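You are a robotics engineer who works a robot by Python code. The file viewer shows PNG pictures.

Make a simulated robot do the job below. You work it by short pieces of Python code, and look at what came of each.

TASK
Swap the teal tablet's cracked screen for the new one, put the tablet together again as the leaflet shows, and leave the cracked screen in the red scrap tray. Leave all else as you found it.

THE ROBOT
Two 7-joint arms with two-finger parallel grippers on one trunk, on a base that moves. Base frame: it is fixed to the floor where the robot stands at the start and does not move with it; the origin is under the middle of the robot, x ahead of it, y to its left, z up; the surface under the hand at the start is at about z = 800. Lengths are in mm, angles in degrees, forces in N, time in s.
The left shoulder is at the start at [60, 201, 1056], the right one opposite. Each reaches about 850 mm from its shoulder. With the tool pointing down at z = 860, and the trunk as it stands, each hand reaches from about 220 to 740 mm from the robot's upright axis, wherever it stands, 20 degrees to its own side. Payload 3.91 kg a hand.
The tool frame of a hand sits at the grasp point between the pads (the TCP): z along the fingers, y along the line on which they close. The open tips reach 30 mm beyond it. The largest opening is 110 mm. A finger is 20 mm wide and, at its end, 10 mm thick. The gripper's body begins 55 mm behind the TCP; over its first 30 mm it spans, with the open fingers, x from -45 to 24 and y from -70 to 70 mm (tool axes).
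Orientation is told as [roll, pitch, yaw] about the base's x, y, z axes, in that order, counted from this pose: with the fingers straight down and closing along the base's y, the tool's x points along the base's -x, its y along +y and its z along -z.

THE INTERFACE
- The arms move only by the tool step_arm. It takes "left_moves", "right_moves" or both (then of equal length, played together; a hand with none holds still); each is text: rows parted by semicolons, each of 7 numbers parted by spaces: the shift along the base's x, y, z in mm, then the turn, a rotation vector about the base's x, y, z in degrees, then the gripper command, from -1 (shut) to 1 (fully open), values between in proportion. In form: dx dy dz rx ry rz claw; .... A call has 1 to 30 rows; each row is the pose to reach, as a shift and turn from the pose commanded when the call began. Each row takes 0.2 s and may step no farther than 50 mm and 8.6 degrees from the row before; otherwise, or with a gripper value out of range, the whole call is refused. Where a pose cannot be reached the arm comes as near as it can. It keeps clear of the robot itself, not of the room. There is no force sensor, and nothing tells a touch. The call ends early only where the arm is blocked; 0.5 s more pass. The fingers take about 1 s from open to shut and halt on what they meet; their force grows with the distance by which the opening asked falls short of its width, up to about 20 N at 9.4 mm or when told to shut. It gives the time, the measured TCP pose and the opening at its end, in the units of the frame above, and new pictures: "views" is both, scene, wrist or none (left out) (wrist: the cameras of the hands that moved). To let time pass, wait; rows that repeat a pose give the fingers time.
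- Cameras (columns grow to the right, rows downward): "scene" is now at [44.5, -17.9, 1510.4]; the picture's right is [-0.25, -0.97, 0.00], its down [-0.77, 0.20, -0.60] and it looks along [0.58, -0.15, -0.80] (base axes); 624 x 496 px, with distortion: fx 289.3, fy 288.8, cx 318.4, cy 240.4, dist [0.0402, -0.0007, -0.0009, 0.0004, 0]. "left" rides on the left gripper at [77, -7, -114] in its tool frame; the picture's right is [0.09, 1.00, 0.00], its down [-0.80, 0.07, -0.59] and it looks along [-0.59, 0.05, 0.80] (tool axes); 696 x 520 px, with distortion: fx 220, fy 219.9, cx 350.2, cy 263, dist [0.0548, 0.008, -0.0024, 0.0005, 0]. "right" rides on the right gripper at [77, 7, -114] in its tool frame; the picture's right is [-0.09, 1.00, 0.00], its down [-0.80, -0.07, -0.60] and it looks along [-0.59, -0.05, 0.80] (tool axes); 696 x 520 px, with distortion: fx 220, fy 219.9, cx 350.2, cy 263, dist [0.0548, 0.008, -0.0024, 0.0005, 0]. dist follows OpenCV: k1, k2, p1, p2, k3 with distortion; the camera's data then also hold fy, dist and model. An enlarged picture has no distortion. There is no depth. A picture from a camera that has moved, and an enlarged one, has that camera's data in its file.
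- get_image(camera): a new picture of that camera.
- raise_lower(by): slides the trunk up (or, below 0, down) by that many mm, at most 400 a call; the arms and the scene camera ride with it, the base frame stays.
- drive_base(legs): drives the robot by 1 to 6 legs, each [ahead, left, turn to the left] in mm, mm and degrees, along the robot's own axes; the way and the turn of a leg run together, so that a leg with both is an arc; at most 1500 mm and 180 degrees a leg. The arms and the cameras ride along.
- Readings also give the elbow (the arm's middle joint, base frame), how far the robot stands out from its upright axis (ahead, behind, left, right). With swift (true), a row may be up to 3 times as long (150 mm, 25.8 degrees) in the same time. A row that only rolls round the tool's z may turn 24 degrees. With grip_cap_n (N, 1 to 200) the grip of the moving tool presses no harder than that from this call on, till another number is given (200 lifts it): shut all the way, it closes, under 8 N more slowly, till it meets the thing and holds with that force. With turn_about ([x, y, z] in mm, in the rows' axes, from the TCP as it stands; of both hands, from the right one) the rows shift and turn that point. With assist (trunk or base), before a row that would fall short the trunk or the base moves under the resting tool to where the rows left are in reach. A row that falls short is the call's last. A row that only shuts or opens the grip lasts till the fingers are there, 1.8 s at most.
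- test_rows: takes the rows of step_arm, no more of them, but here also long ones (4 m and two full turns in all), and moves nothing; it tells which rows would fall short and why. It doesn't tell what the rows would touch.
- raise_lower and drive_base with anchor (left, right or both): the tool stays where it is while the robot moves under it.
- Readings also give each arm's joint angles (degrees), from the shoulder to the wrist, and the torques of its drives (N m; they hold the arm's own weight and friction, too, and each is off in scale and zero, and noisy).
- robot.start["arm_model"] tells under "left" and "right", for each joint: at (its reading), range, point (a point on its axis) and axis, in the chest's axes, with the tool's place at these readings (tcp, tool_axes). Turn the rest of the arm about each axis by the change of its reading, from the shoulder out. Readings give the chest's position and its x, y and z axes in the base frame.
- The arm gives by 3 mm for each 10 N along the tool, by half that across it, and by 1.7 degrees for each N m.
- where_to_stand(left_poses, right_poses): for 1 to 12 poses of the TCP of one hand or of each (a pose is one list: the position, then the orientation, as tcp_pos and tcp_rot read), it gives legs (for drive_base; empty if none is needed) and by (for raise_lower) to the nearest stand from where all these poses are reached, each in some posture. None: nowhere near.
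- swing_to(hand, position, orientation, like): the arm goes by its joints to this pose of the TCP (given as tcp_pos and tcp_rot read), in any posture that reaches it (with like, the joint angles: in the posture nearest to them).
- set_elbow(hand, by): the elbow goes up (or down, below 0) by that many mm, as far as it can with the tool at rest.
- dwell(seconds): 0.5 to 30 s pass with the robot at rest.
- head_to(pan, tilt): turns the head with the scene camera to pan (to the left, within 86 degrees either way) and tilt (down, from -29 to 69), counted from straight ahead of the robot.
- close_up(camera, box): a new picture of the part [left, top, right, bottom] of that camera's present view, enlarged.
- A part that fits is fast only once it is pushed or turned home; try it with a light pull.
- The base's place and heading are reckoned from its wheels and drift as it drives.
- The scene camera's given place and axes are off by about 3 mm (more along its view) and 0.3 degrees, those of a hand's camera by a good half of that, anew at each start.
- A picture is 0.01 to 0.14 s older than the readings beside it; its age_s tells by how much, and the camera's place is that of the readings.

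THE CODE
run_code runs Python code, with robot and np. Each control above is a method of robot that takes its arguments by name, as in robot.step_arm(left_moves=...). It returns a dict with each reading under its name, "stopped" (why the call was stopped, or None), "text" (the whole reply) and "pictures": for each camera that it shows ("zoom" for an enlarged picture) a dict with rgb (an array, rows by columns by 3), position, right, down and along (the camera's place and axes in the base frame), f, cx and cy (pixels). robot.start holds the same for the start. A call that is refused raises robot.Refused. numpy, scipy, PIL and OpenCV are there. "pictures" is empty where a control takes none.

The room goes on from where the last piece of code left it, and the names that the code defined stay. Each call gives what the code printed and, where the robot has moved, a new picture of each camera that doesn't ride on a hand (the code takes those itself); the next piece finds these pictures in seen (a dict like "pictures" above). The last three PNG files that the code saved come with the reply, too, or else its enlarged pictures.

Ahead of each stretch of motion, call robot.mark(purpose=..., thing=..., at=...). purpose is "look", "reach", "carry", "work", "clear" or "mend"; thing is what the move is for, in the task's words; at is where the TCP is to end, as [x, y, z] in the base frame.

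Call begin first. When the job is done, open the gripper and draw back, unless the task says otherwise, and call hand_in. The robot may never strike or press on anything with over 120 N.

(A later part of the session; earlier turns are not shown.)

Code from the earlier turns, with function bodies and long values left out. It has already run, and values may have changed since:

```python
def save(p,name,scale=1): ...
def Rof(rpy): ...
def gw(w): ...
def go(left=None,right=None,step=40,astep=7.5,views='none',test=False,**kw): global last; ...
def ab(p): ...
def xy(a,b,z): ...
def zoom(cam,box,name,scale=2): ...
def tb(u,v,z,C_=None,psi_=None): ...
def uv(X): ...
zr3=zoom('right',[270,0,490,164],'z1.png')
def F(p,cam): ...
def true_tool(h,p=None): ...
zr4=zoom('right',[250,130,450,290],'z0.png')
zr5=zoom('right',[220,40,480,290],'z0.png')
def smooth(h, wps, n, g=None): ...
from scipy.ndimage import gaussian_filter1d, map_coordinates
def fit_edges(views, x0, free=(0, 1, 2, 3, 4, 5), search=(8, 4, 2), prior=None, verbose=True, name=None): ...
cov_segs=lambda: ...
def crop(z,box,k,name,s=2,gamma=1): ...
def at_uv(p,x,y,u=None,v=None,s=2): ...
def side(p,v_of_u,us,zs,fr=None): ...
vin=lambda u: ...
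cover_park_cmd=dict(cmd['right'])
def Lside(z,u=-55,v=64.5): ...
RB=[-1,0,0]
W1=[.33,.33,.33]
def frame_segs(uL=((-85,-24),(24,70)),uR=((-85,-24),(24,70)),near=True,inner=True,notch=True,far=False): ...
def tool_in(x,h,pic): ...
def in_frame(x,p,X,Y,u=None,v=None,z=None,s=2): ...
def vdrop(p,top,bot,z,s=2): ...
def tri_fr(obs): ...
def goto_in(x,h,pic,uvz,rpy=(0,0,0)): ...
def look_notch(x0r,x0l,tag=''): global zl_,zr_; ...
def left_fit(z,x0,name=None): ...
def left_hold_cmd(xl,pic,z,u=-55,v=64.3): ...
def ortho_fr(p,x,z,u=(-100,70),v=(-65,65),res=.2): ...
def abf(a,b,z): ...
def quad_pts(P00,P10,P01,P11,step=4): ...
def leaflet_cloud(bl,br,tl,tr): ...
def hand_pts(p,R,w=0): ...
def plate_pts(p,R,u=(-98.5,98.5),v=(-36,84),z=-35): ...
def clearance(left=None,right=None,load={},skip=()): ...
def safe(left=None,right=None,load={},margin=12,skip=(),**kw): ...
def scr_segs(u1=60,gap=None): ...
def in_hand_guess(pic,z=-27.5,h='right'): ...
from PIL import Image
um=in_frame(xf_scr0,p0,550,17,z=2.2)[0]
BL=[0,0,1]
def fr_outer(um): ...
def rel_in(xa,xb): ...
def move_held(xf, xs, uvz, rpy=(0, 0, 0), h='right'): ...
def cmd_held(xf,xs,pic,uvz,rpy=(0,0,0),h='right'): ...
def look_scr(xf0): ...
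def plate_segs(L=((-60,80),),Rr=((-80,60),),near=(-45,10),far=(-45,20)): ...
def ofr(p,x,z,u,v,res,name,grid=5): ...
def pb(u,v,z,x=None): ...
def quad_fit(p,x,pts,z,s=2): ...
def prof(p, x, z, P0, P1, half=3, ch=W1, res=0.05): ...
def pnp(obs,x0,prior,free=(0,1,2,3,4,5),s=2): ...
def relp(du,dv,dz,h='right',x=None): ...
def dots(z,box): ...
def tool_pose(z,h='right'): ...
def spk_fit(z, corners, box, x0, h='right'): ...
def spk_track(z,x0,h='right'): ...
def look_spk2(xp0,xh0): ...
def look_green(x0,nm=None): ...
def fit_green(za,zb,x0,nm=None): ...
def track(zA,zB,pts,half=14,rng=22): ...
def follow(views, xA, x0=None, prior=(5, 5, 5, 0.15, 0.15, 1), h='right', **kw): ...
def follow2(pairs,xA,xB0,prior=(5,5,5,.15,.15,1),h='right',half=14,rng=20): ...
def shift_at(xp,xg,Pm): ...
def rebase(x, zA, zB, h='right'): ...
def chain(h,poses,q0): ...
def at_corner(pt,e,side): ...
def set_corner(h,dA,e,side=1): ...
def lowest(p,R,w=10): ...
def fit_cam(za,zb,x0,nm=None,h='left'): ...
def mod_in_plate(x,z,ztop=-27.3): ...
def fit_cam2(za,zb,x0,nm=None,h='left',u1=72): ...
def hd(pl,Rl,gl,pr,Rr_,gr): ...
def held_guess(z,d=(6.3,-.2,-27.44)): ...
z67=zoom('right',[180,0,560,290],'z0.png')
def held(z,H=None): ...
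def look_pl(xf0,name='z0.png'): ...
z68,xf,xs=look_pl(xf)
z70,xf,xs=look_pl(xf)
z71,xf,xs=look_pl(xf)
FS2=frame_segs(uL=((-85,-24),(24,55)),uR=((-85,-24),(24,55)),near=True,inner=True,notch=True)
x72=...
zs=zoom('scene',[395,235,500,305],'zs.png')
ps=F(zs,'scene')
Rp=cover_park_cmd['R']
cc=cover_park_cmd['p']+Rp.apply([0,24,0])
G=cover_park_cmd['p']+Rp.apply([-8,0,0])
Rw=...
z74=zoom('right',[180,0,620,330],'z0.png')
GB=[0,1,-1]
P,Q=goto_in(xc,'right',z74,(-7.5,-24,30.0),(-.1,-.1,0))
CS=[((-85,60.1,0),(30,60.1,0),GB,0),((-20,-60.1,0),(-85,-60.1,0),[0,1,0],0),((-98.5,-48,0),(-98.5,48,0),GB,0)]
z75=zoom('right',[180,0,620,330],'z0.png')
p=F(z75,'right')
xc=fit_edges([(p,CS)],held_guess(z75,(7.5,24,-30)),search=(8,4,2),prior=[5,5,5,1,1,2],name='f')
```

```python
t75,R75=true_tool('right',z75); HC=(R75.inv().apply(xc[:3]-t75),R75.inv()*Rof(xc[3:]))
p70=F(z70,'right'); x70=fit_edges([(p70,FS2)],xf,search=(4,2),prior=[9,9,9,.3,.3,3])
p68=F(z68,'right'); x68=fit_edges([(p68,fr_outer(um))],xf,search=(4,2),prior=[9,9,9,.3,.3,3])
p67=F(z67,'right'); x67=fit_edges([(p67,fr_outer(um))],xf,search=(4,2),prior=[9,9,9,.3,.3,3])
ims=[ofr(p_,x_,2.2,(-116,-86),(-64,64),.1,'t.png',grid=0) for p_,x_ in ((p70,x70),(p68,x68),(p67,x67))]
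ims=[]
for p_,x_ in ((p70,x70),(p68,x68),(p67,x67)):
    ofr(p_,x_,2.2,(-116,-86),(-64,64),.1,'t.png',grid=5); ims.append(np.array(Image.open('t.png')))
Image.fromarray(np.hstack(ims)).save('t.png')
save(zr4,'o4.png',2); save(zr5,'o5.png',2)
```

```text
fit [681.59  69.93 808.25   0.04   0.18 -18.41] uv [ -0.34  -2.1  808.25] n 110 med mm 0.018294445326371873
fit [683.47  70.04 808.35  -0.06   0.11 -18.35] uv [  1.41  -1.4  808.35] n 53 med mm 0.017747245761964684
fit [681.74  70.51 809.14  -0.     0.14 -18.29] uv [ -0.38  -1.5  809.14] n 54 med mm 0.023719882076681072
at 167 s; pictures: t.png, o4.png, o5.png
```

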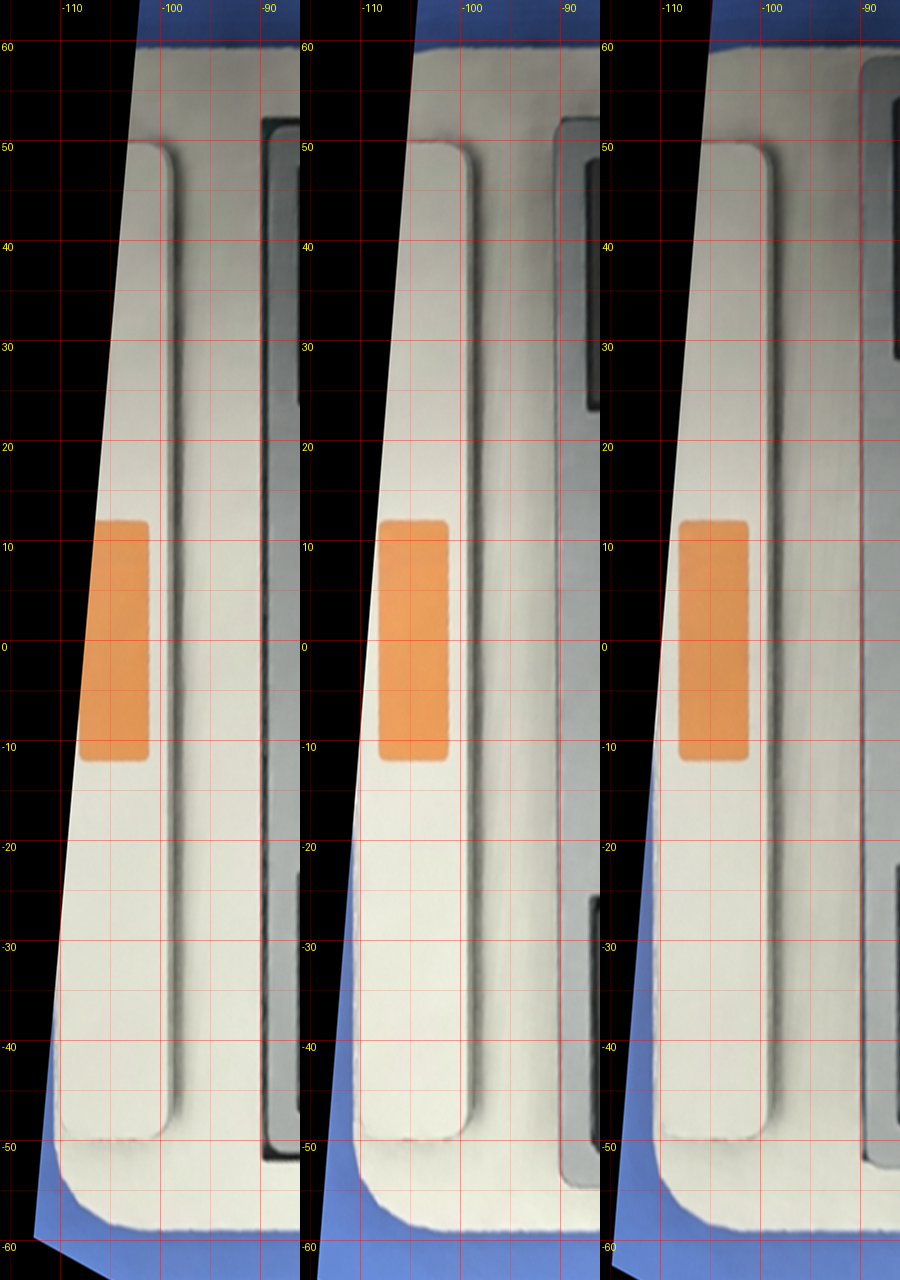

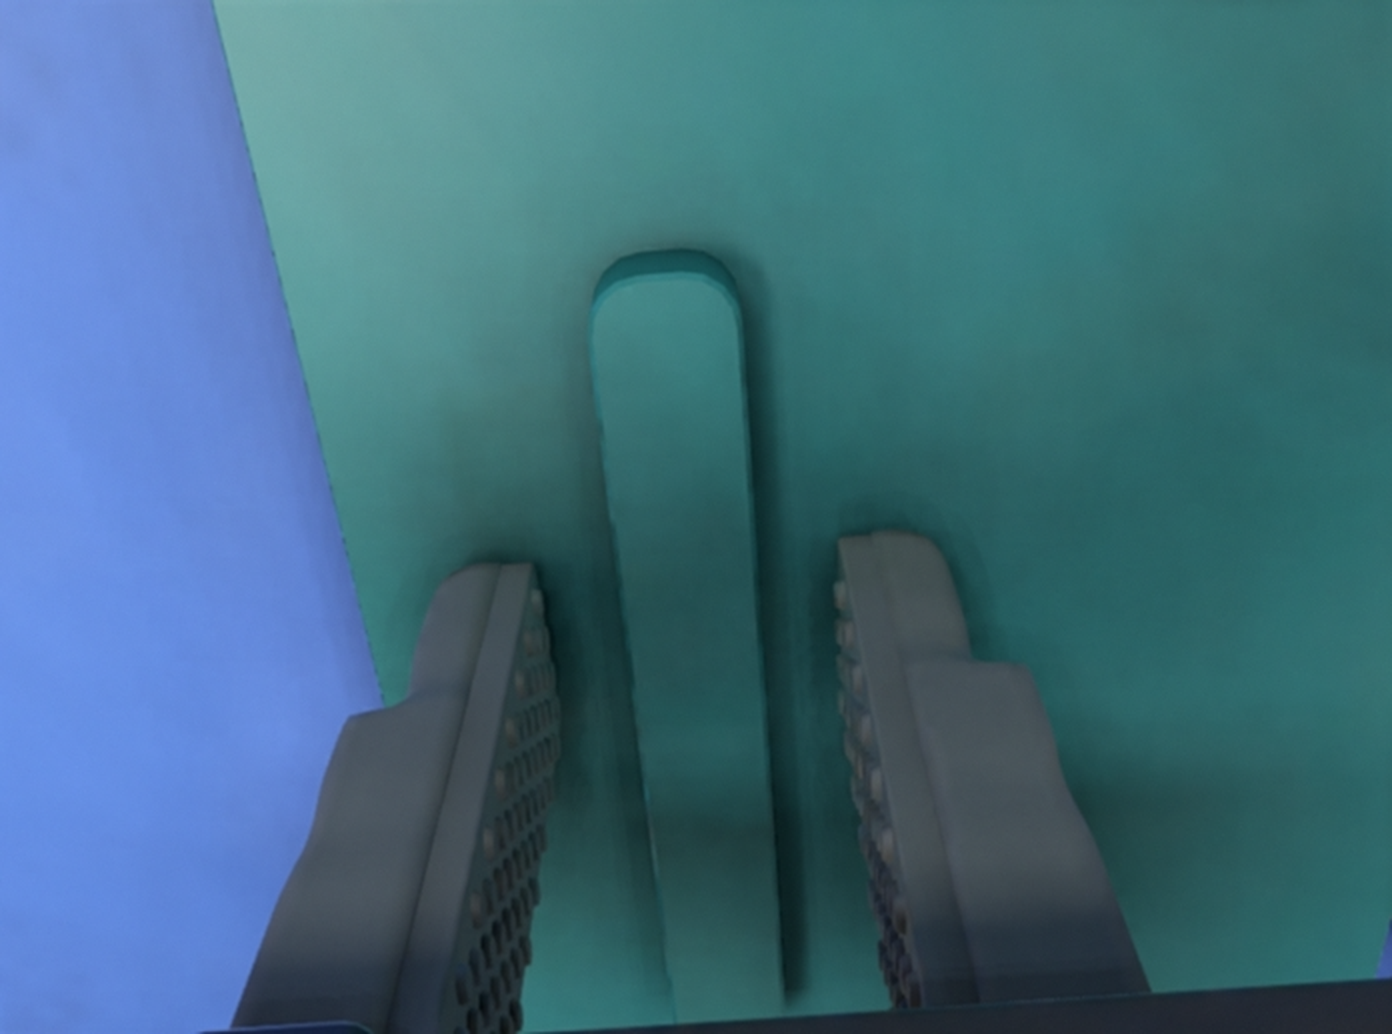

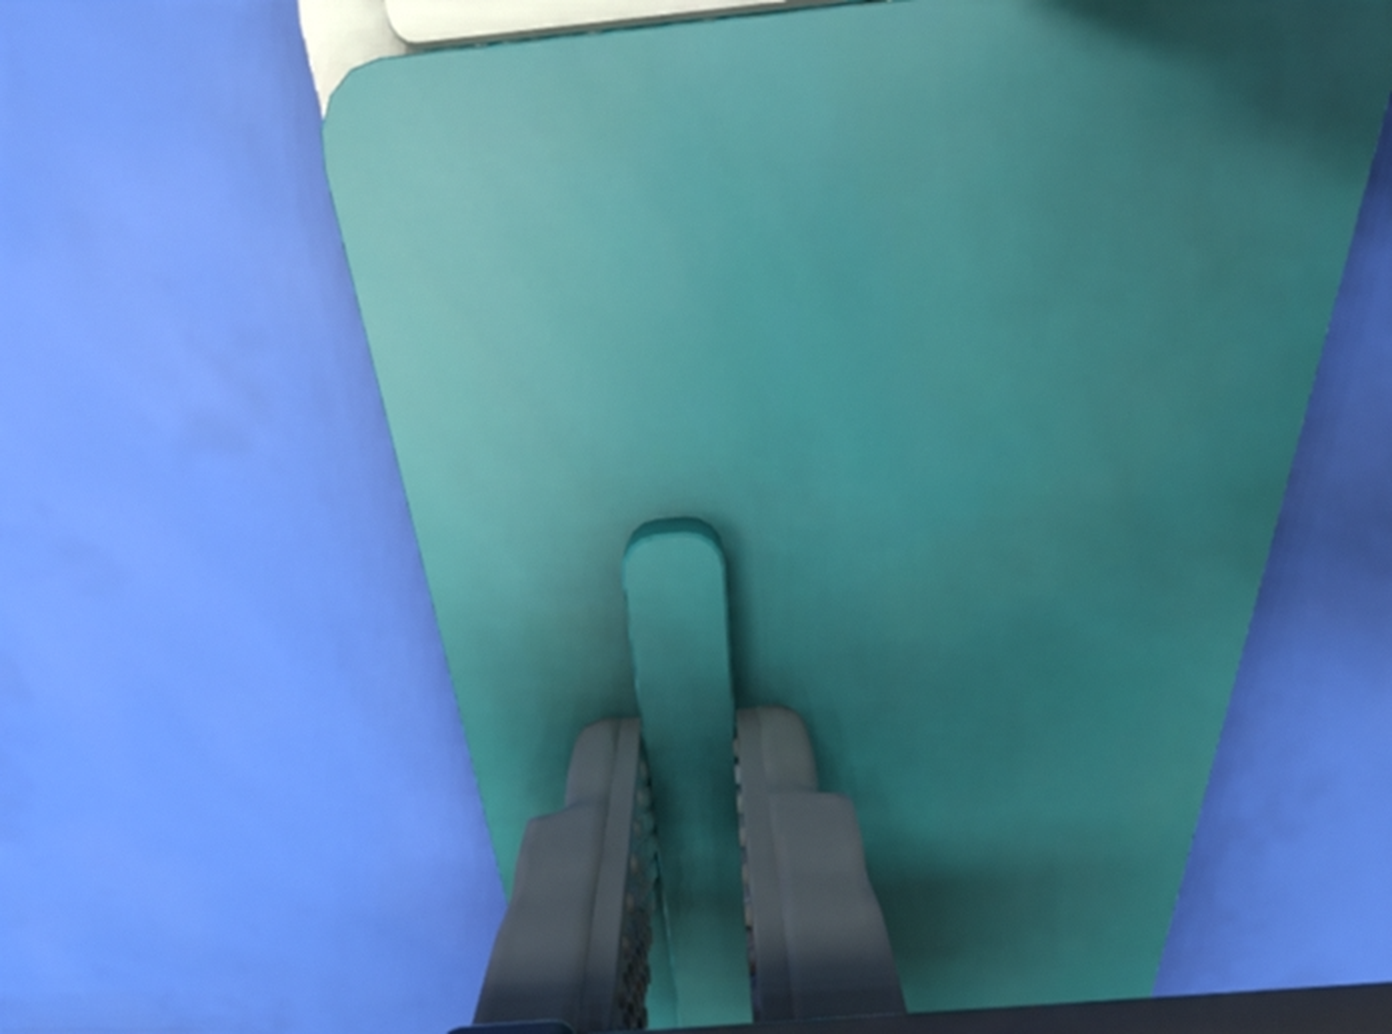

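```python
COV={'right':{'u':(-91.5,106),'v':(-37,84),'z':-34.5,'w':13}}
xfg=np.r_[682.2,70.6,808.5,0,0.15,-18.42]
P,Q=cmd_held(xfg,xc,z75,(0,0,4.3+12)); e1=Q.as_euler('xyz',degrees=True); print(P,e1)
Rw=[(xy(450,-270,888),[.3,.3,-103],-1),(xy(478,-80,895),[.2,.3,-70],-1),(xy(560,160,888),[.1,.3,-30],-1),(P+tb(-6,-18,0)-tb(0,0,0)+[0,0,16],[e1[0],e1[1],-20],-1),(P,e1,-1,1.5)]
print(clearance(None,Rw,COV))
go(right=smooth('right',Rw,None),step=50,astep=8.6,test=True)
for q in smooth('right',Rw,None): print(ab(q[0]),q[1].as_euler('xyz',degrees=True)[2].round(1))
```

```text
[665.31  51.12 855.84] [  0.26   0.5  -18.43]
{('right', 'leaflet'): (17.0, 12.5), ('right', 'tray'): (20.3, 0.5), ('right', 'printer'): (141.4, 2.5), ('right', 'shelf'): (170.8, 12.5), 'hands': (18.1, 16.0)}
every row is in reach
[ 449.79 -276.67  886.99] -104.0
[ 452.17 -236.37  890.44] -97.6
[ 456.77 -194.97  892.62] -90.5
[ 463.2  -153.16  894.06] -83.0
[ 471.1  -111.62  894.83] -75.5
[480.12 -71.   894.99] -68.5
[490.7  -30.73 894.69] -61.4
[502.93   9.5  893.99] -54.2
[516.52  49.5  892.91] -47.1
[531.2   89.12 891.48] -40.4
[546.71 128.17 889.71] -34.4
[562.96 166.72 887.54] -29.2
[584.52 209.99 882.05] -24.2
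[602.54 245.33 874.09] -20.5
[608.41 261.7  865.72] -19.1
[610.56 269.21 855.84] -18.4
at 167 s; pictures: scene
```

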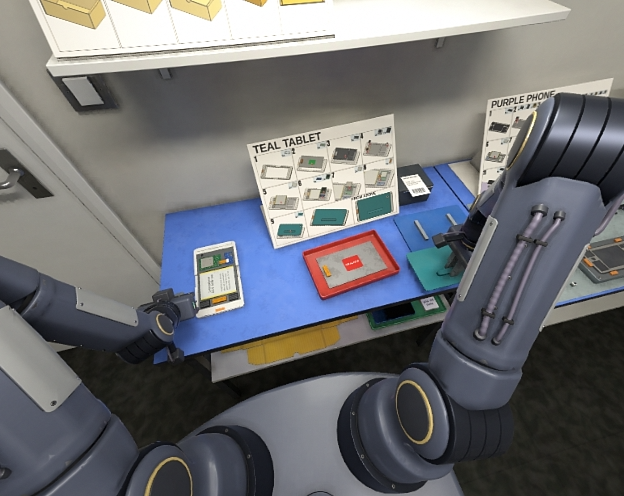

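```python
Rw[2]=(xy(548,160,888),[.1,.3,-31],-1)
r=safe(None,Rw,COV,margin=15)
OR=[0,0,1]
NE=[((um,-9,2.2),(um,9,2.2),BL,0),((-108.2,-9,2.2),(-108.2,9,2.2),BL,0),((-107,12,2.2),(-102.4,12,2.2),BL,0),((-107,-12,2.2),(-102.4,-12,2.2),BL,0),
    ((-99.4,-45,2.2),(-99.4,45,2.2),W1,0),((-111,-48,0),(-111,-15,0),RB,0)]
z76=zoom('right',[220,0,620,150],'z0.png'); z76b=zoom('right',[180,0,620,330],'z1.png')
zb=zoom('left',[110,70,350,250],'zb.png')
```

```text
{('right', 'leaflet'): (24.0, 12.5), ('right', 'tray'): (20.3, 0.5), 'hands': (18.1, 16.0)}
right [664.9  51.7 853.9] [ -0.1   0.  -18.3] w 13.4 cmd [665.31  51.12 855.84] elb [418.0, -41.3, 1233.3] 
  j [-40.6, 71.2, -10.1, 64.3, -7.9, 57.1, 39.3] tq [-6.56, -18.09, 0.54, -4.91, -0.03, 0.16, -0.03]
t 170.9 stopped None
at 171 s; pictures: scene, z0.png, z1.png, zb.png
```

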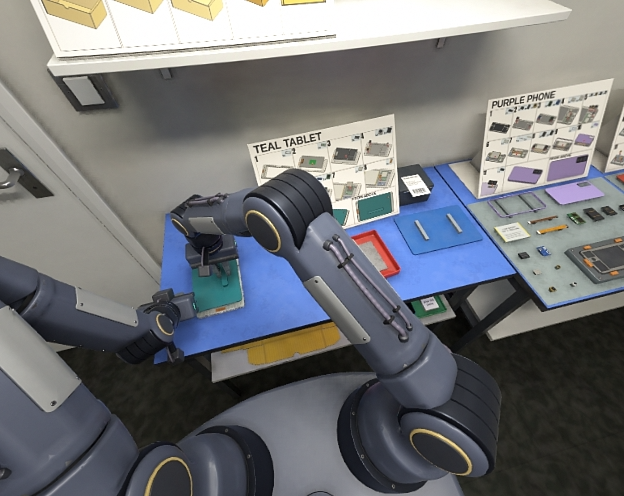

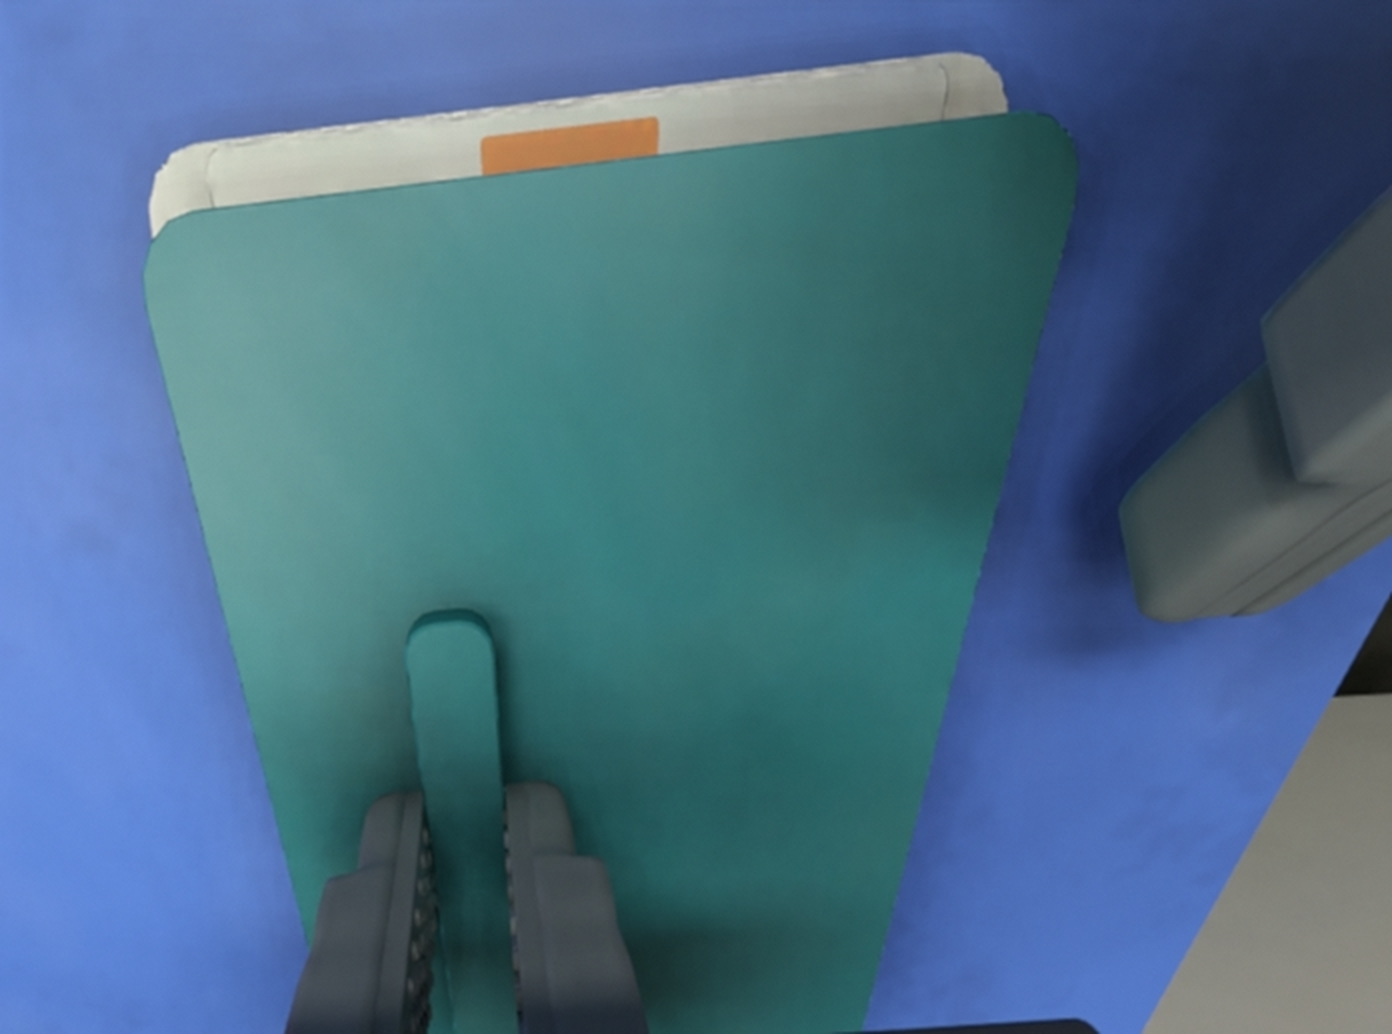

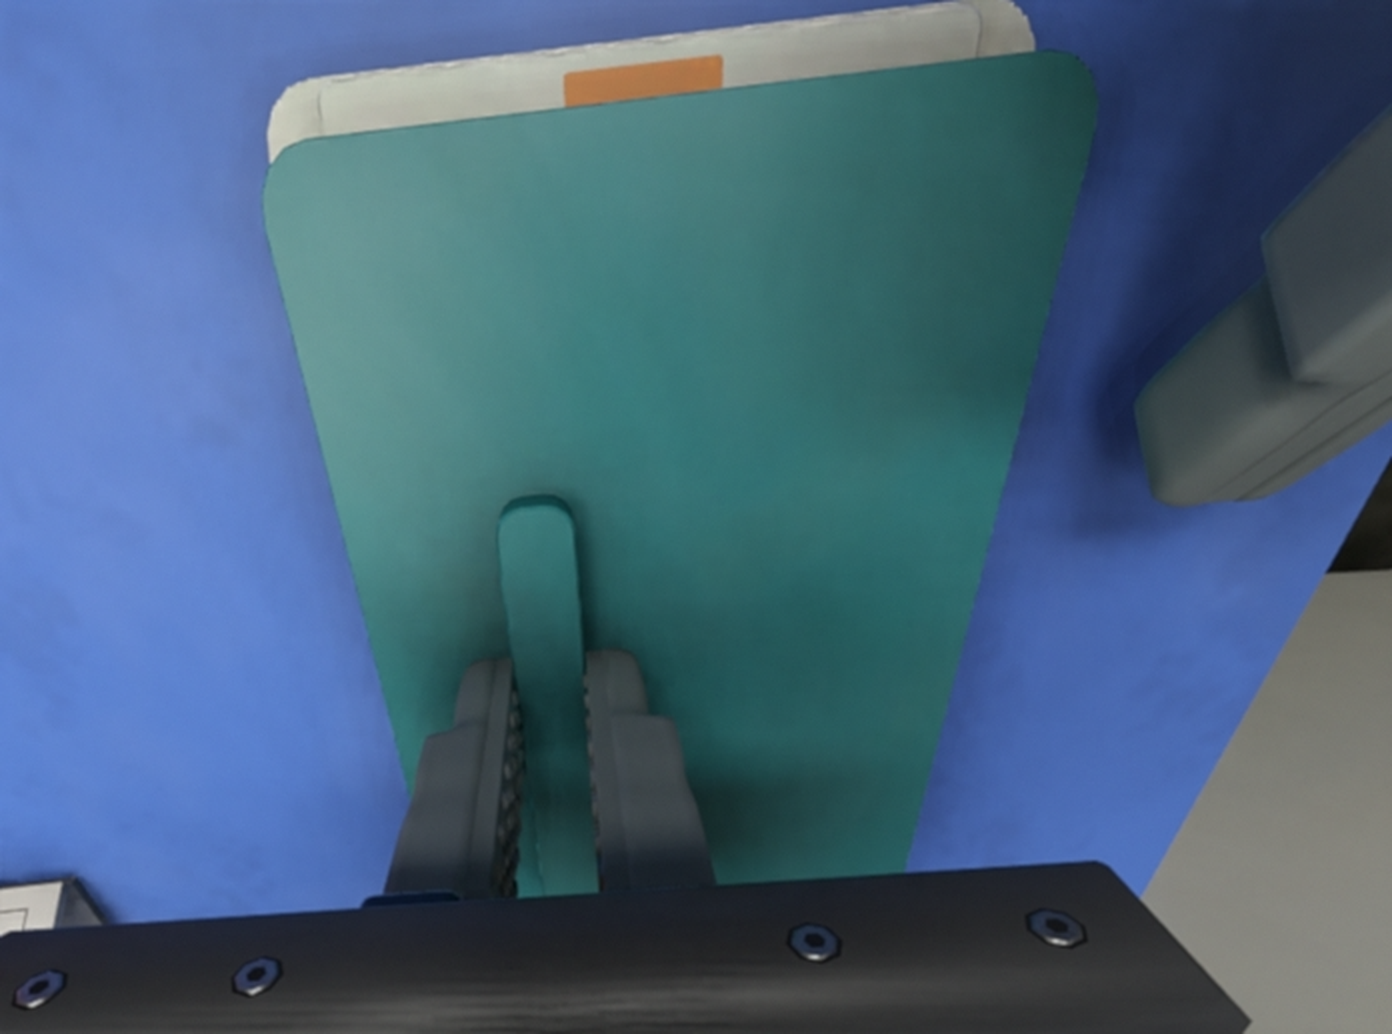

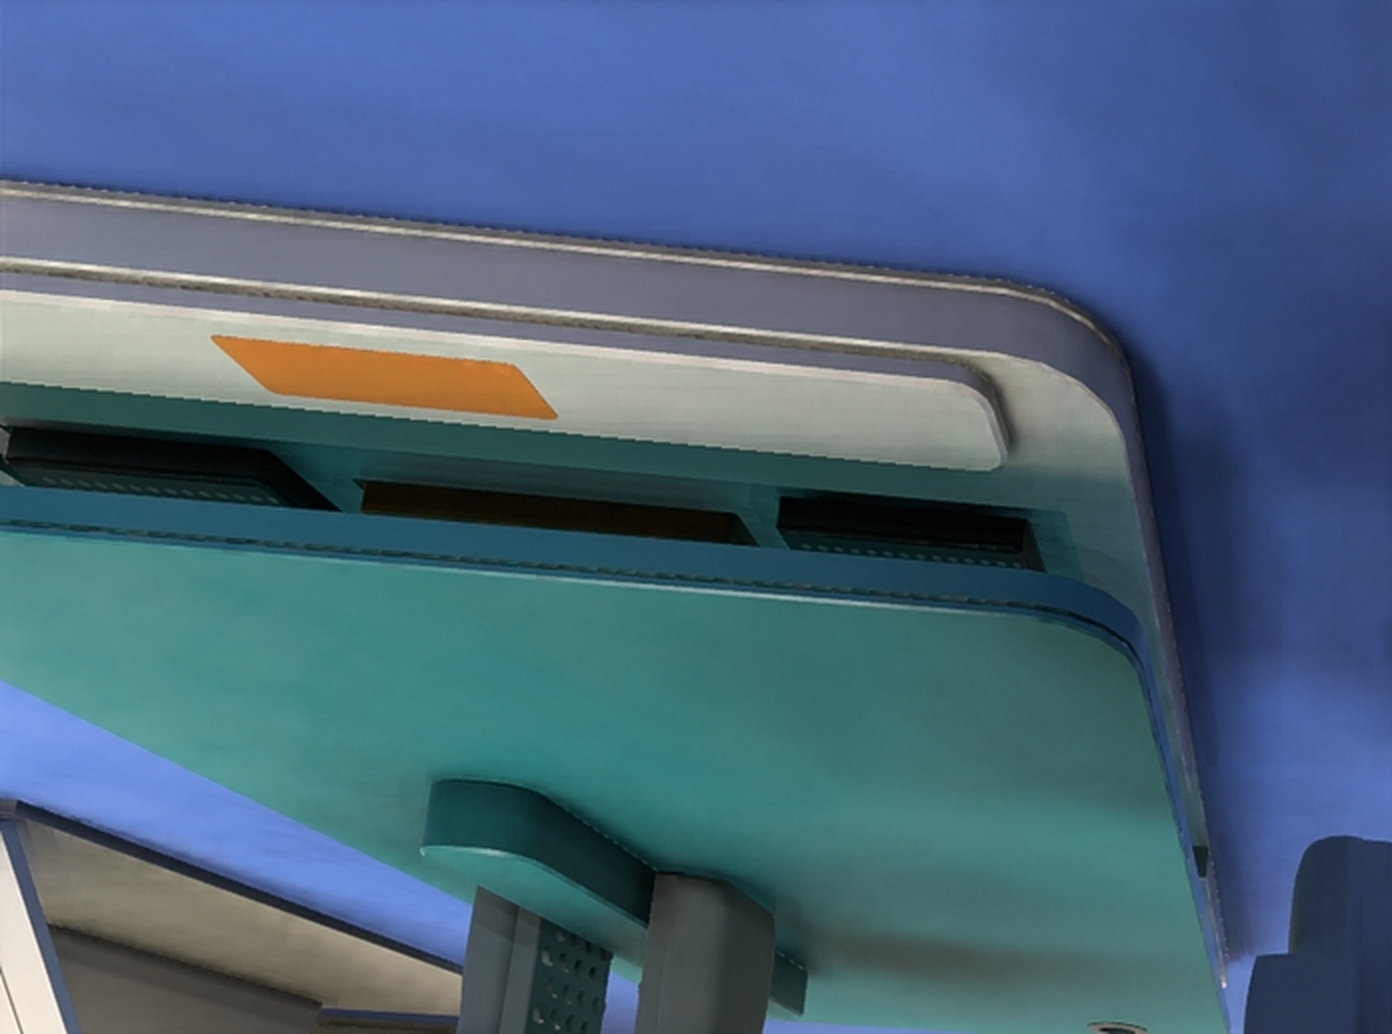

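```python
CS=[((-85,60.1,0),(30,60.1,0),GB,0),((-20,-60.1,0),(-85,-60.1,0),GB,0),((-98.5,-48,0),(-98.5,48,0),[1,0,0],0)]
def NEs(hi=True):
    S=[((-108.2,-9,2.2),(-108.2,9,2.2),BL,0),((-107.2,12,2.2),(-103.5,12,2.2),BL,0),((-107.2,-12,2.2),(-103.5,-12,2.2),BL,0),((-111,-48,0),(-111,48,0),RB,0)]
    if not hi: S+=[((um,-9,2.2),(um,9,2.2),BL,0)]
    S+=[((-106.5,50,2.2),(-103,50,2.2),W1,0),((-106.5,-50,2.2),(-103,-50,2.2),W1,0)]*0
    return S
def look_cov(z=None,hi=True,name=None):
    z=z or zoom('right',[220,0,620,150],'z0.png'); p=F(z,'right')
    xf=fit_edges([(p,NEs(hi))],xfg,search=(6,3,1.5),prior=[5,5,.3,.1,.1,2],name=name)
    xc=fit_edges([(p,CS)],held(z,HC),search=(3,1.5),prior=[5,5,5,.5,.5,2])
    print('cover in frame',rel_in(xf,xc),'\n by the hand',rel_in(xf,held(z,HC)),'\ntool in cover',tool_in(xc,'right',z)); return z,xf,xc
z76,xf,xc=look_cov(z76,name='f')
# the same model on a picture where the whole frame was seen
xt=fit_edges([(p67,[s for s in NEs(False) if s[0][0]!=-111]+[((-111,-48,0),(-111,-15,0),RB,0)])],x67,search=(3,1.5),prior=[5,5,.3,.1,.1,2]); print(rel_in(x67,xt))
```

```text
fit [681.69  70.24 808.5   -0.     0.15 -18.56] uv [ -0.35  -1.77 808.5 ] n 30 med mm 0.02489132519974601
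fit [678.81  73.5  825.98   0.07   0.21 -18.41] uv [ -4.1    0.42 825.98] n 68 med mm 0.013737500686139272
cover in frame (array([-3.81,  2.18, 17.47]), array([0.07, 0.05, 0.14])) 
 by the hand (array([-3.79,  2.1 , 17.57]), array([0.17, 0.01, 0.17])) 
tool in cover (array([ -7.39, -23.81,  30.21]), array([-0.05, -0.28, -0.06]))
fit [681.58  69.95 809.16  -0.     0.15 -18.59] uv [ -0.36  -2.08 809.16] n 14 med mm 0.027735128631032103
(array([ 0.02, -0.58,  0.02]), array([-0. ,  0. , -0.3]))
at 171 s; pictures: f0.png
```

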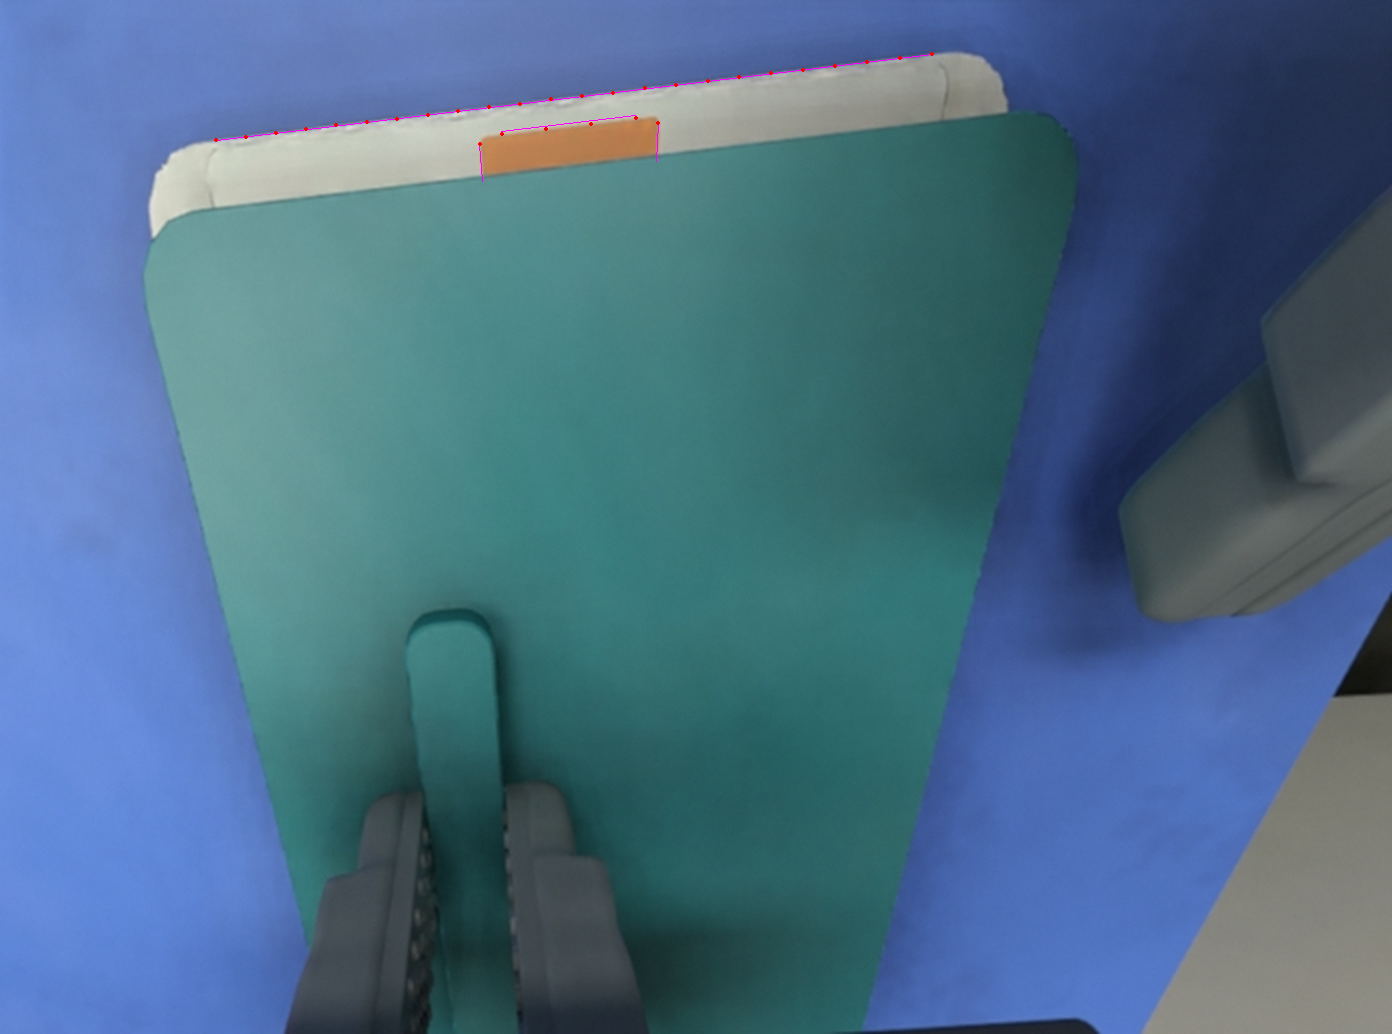

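```python
def edge_u(p,x,z,u,v,ch,res=.02):
    im=ortho_fr(p,x,z,u,v,res).astype(float)@np.array(ch,float); pr=im.mean(0); g=np.abs(gaussian_filter1d(pr,10,order=1,mode='nearest')); return round(u[0]+res*np.argmax(g),2)
def edge_v(p,x,z,u,v,ch,res=.02):
    im=ortho_fr(p,x,z,u,v,res).astype(float)@np.array(ch,float); pr=im.mean(1); g=np.abs(gaussian_filter1d(pr,10,order=1,mode='nearest')); return round(v[1]-res*np.argmax(g),2)
for p_,x_ in ((p67,x67),(p68,x68)):
    print('end',edge_u(p_,x_,0,(-112.3,-110),(-48,-40),RB),'mark out',edge_u(p_,x_,2.2,(-109,-107),(-10,-2),BL),'in',edge_u(p_,x_,2.2,(-102.5,-100),(-9,9),BL),'sides',edge_v(p_,x_,2.2,(-106,-102.5),(11,13),BL),edge_v(p_,x_,2.2,(-106,-102.5),(-13,-11),BL),'bar',edge_u(p_,x_,2.2,(-100.5,-98.8),(-40,40),W1))
p76=F(z76,'right'); print('now: end',edge_u(p76,xf,0,(-112.3,-110),(-48,-40),RB),edge_u(p76,xf,0,(-112.3,-110),(40,48),RB),'mark out',edge_u(p76,xf,2.2,(-109,-107),(-10,10),BL),edge_v(p76,xf,2.2,(-107,-105),(11,13),BL),edge_v(p76,xf,2.2,(-107,-105),(-13,-11),BL))
# where the cover sat at first
p5_=F(zr5,'right'); x5=fit_edges([(p5_,[((-85,-60.1,0),(-20,-60.1,0),GB,0),((-40,60.1,0),(20,60.1,0),GB,0),((-98.5,-48,0),(-98.5,-10,0),[1,0,0],0)])],held_guess(zr5,(0,24,-31)),search=(8,4,2),prior=[5,5,5,.3,.3,2],name='f'); print(tool_in(x5,'right',zr5))
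print('bar in cover',edge_u(p5_,x5,-2.1,(-101,-99),(-45,-20),W1))
```

```text
end -111.2 mark out -108.18 in -101.2 sides 12.0 -12.04 bar -99.32
end -111.2 mark out -108.18 in -101.2 sides 12.0 -12.06 bar -99.32
now: end -111.02 -111.02 mark out -107.92 12.04 -12.0
fit [673.03  76.1  812.64  -0.08   0.05 -18.29] uv [-10.4    1.09 812.64] n 31 med mm 0.018108966806982003
(array([ -0.05, -23.93,  29.78]), array([-0.  , -0.32,  0.27]))
bar in cover -101.0
at 171 s; pictures: f0.png
```

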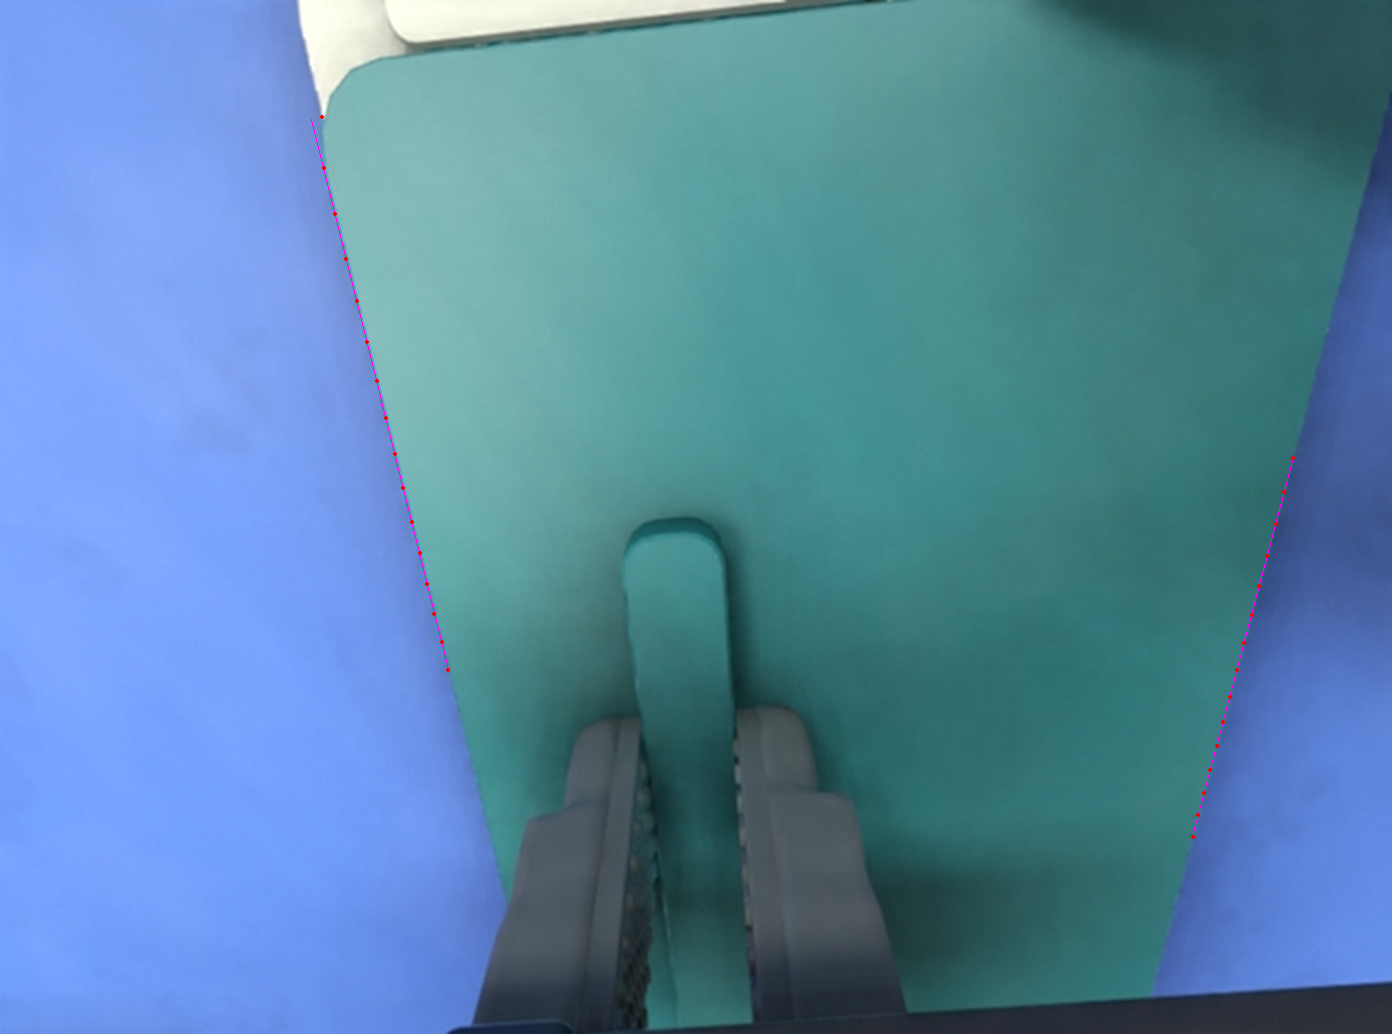

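```python
for zz,nm in ((zr5,'f'),(zr3,None)):
    pp=F(zz,'right')
    if nm: 
        x5=fit_edges([(pp,[((-85,-60.1,0),(-20,-60.1,0),GB,0),((-40,60.1,0),(20,60.1,0),GB,0),((-98.5,-48,0),(-98.5,-10,0),[1,0,0],0)])],held_guess(zz,(6,24,-30)),search=(8,4,2),prior=[5,5,5,.3,.3,2],name=nm); print(tool_in(x5,'right',zz))
        ofr(pp,x5,0,(-106,-86),(-64,-20),.04,'t.png',grid=1)
save(zr3,'o3.png',2)
```

```text
fit [678.74  74.24 812.59  -0.09   0.11 -18.27] uv [ -4.4    1.1  812.59] n 31 med mm 0.009597015626705214
(array([ -6.09, -23.95,  29.82]), array([-0.  , -0.37,  0.25]))
at 171 s; pictures: f0.png, t.png, o3.png
```

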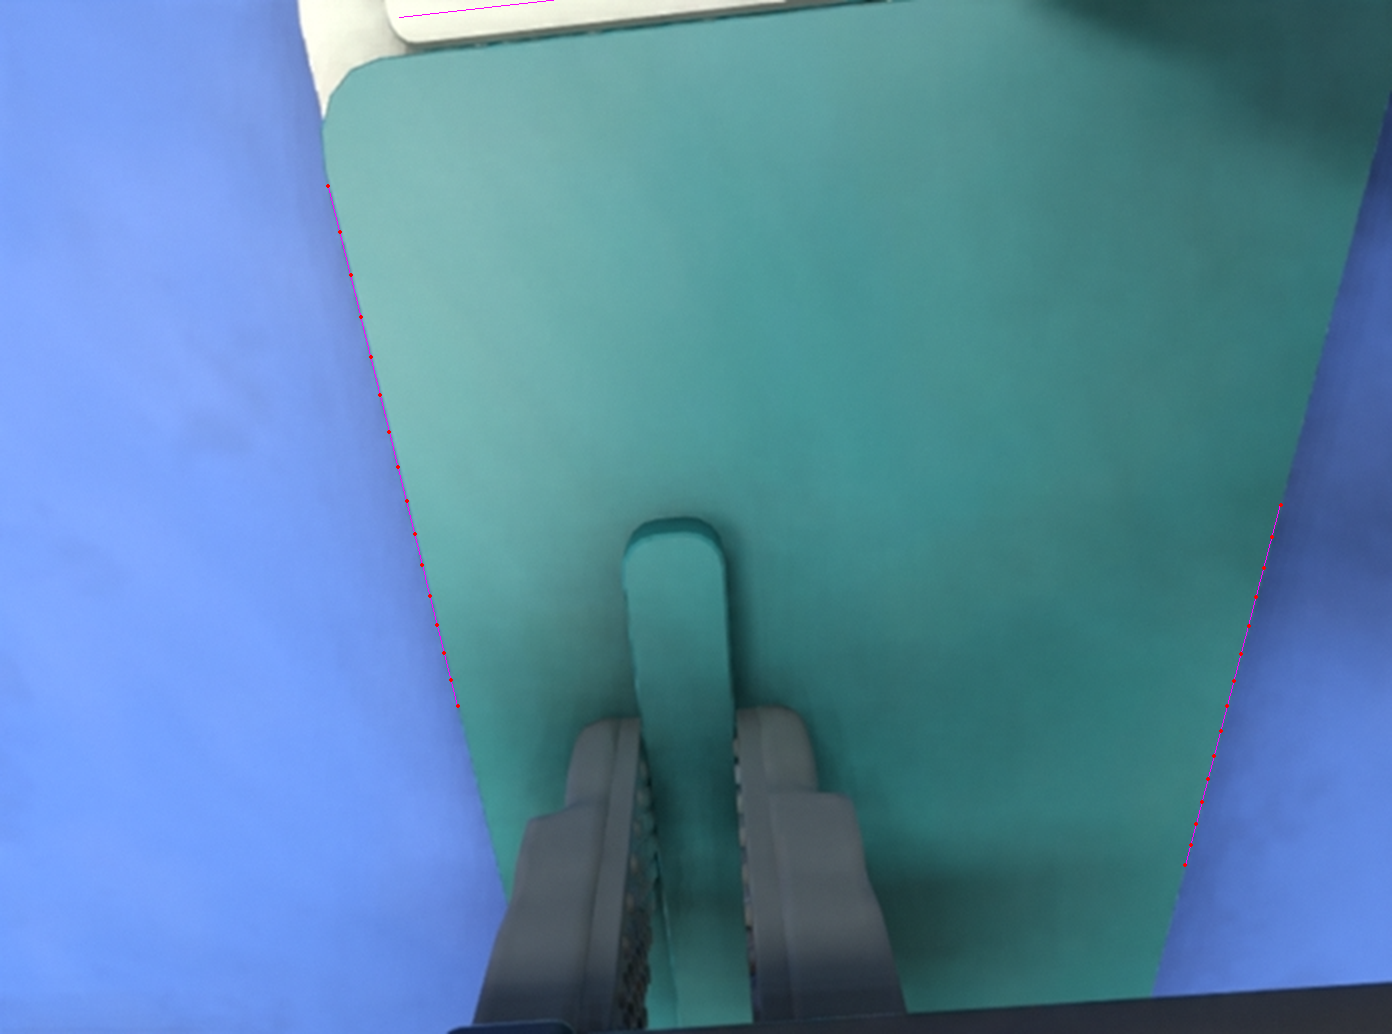

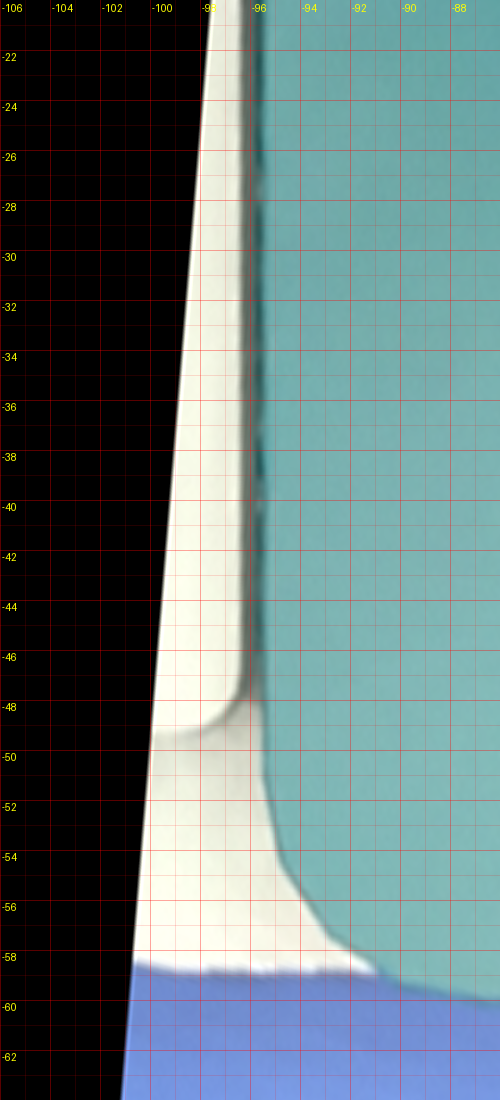

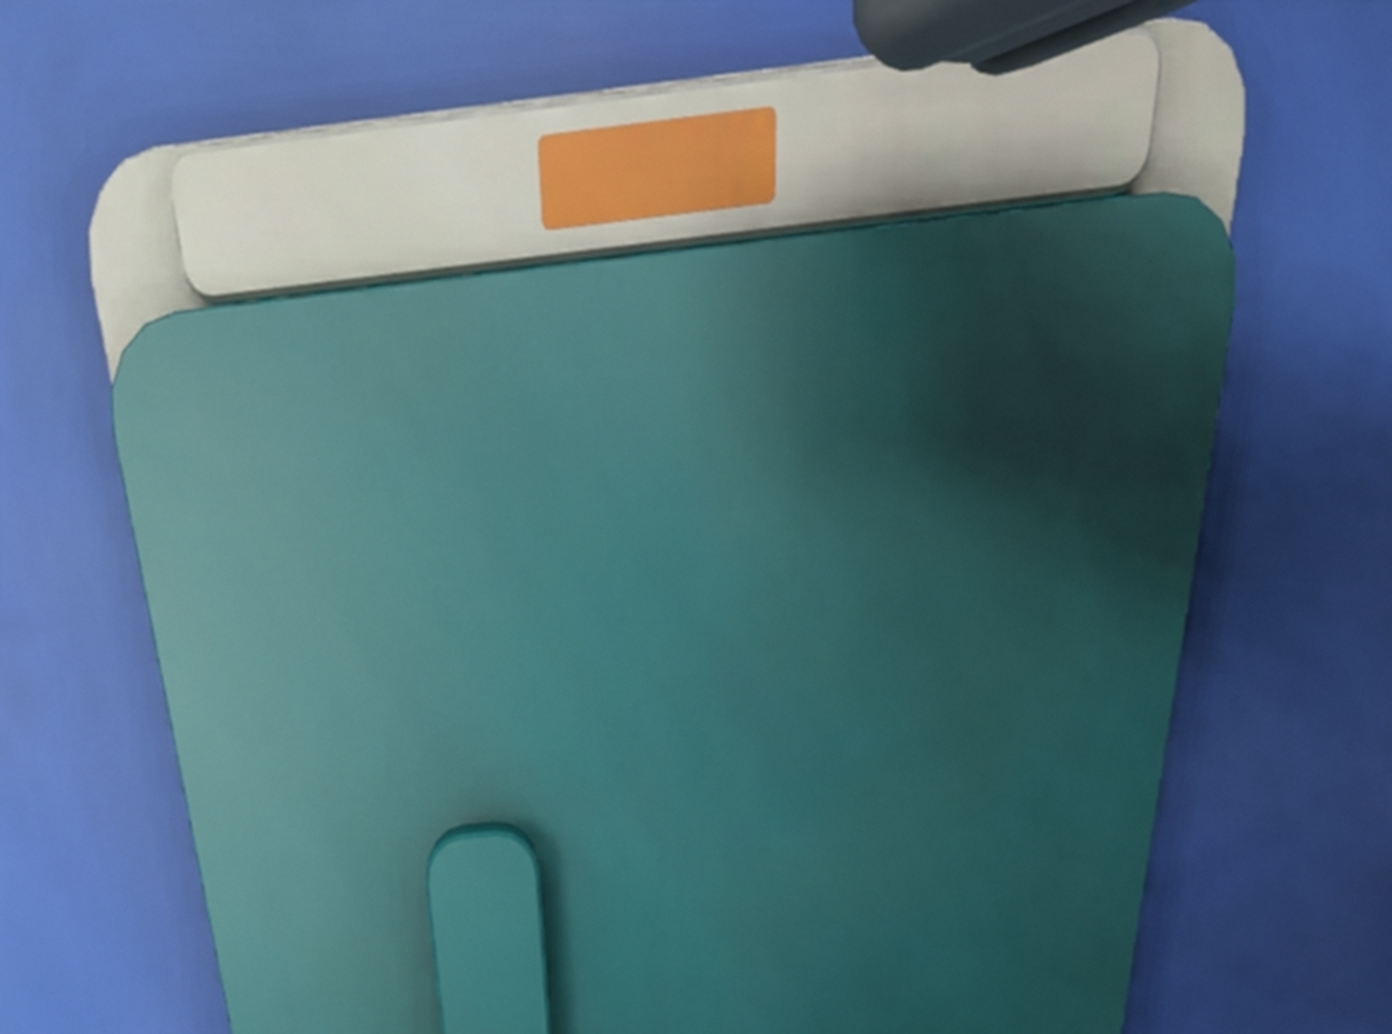

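```python
def NEs(hi=True,vmax=48,sides=False):
    S=[((-108.18,-9,2.2),(-108.18,9,2.2),BL,0),((-107.2,12.02,2.2),(-105.5 if hi else -102.4,12.02,2.2),BL,0),((-107.2,-12.02,2.2),(-105.5 if hi else -102.4,-12.02,2.2),BL,0),((-111.2,-48,0),(-111.2,vmax,0),RB,0)]
    if not hi: S+=[((um,-9,2.2),(um,9,2.2),BL,0)]
    if sides: S+=[((-101,s*60.1,0),(-97,s*60.1,0),RB,0) for s in (1,-1)]*3
    return S
p3=F(zr3,'right')
xf0_=fit_edges([(p3,NEs(False,15,True))],np.r_[681,73,808.5,0,.1,-18.3],search=(10,6,3,1.5),prior=[9,9,3,.1,.1,2],name='f')
xc0_=fit_edges([(p3,[((-85,60.1,0),(-30,60.1,0),GB,0),((-30,-60.1,0),(-85,-60.1,0),GB,0),((-98.5,-48,0),(-98.5,48,0),[0,1,0],0)])],xf0_+[0,0,4.3,0,0,0],search=(3,1.5,.6),prior=[9,9,3,.1,.1,2],name='g')
print(rel_in(xf0_,xc0_))
ofr(p3,xf0_,4.3,(-114,-86),(-64,-20),.04,'t.png',grid=1)
```

```text
fit [680.92  73.   808.06  -0.02   0.11 -18.24] uv [ -1.94   0.6  808.06] n 39 med mm 0.018914761679188104
fit [680.42  73.23 812.37  -0.02   0.11 -18.2 ] uv [ -2.49   0.67 812.37] n 50 med mm 0.008951485985803106
(array([-0.55,  0.07,  4.31]), array([-0.  ,  0.  ,  0.04]))
at 171 s; pictures: f0.png, g0.png, t.png
```

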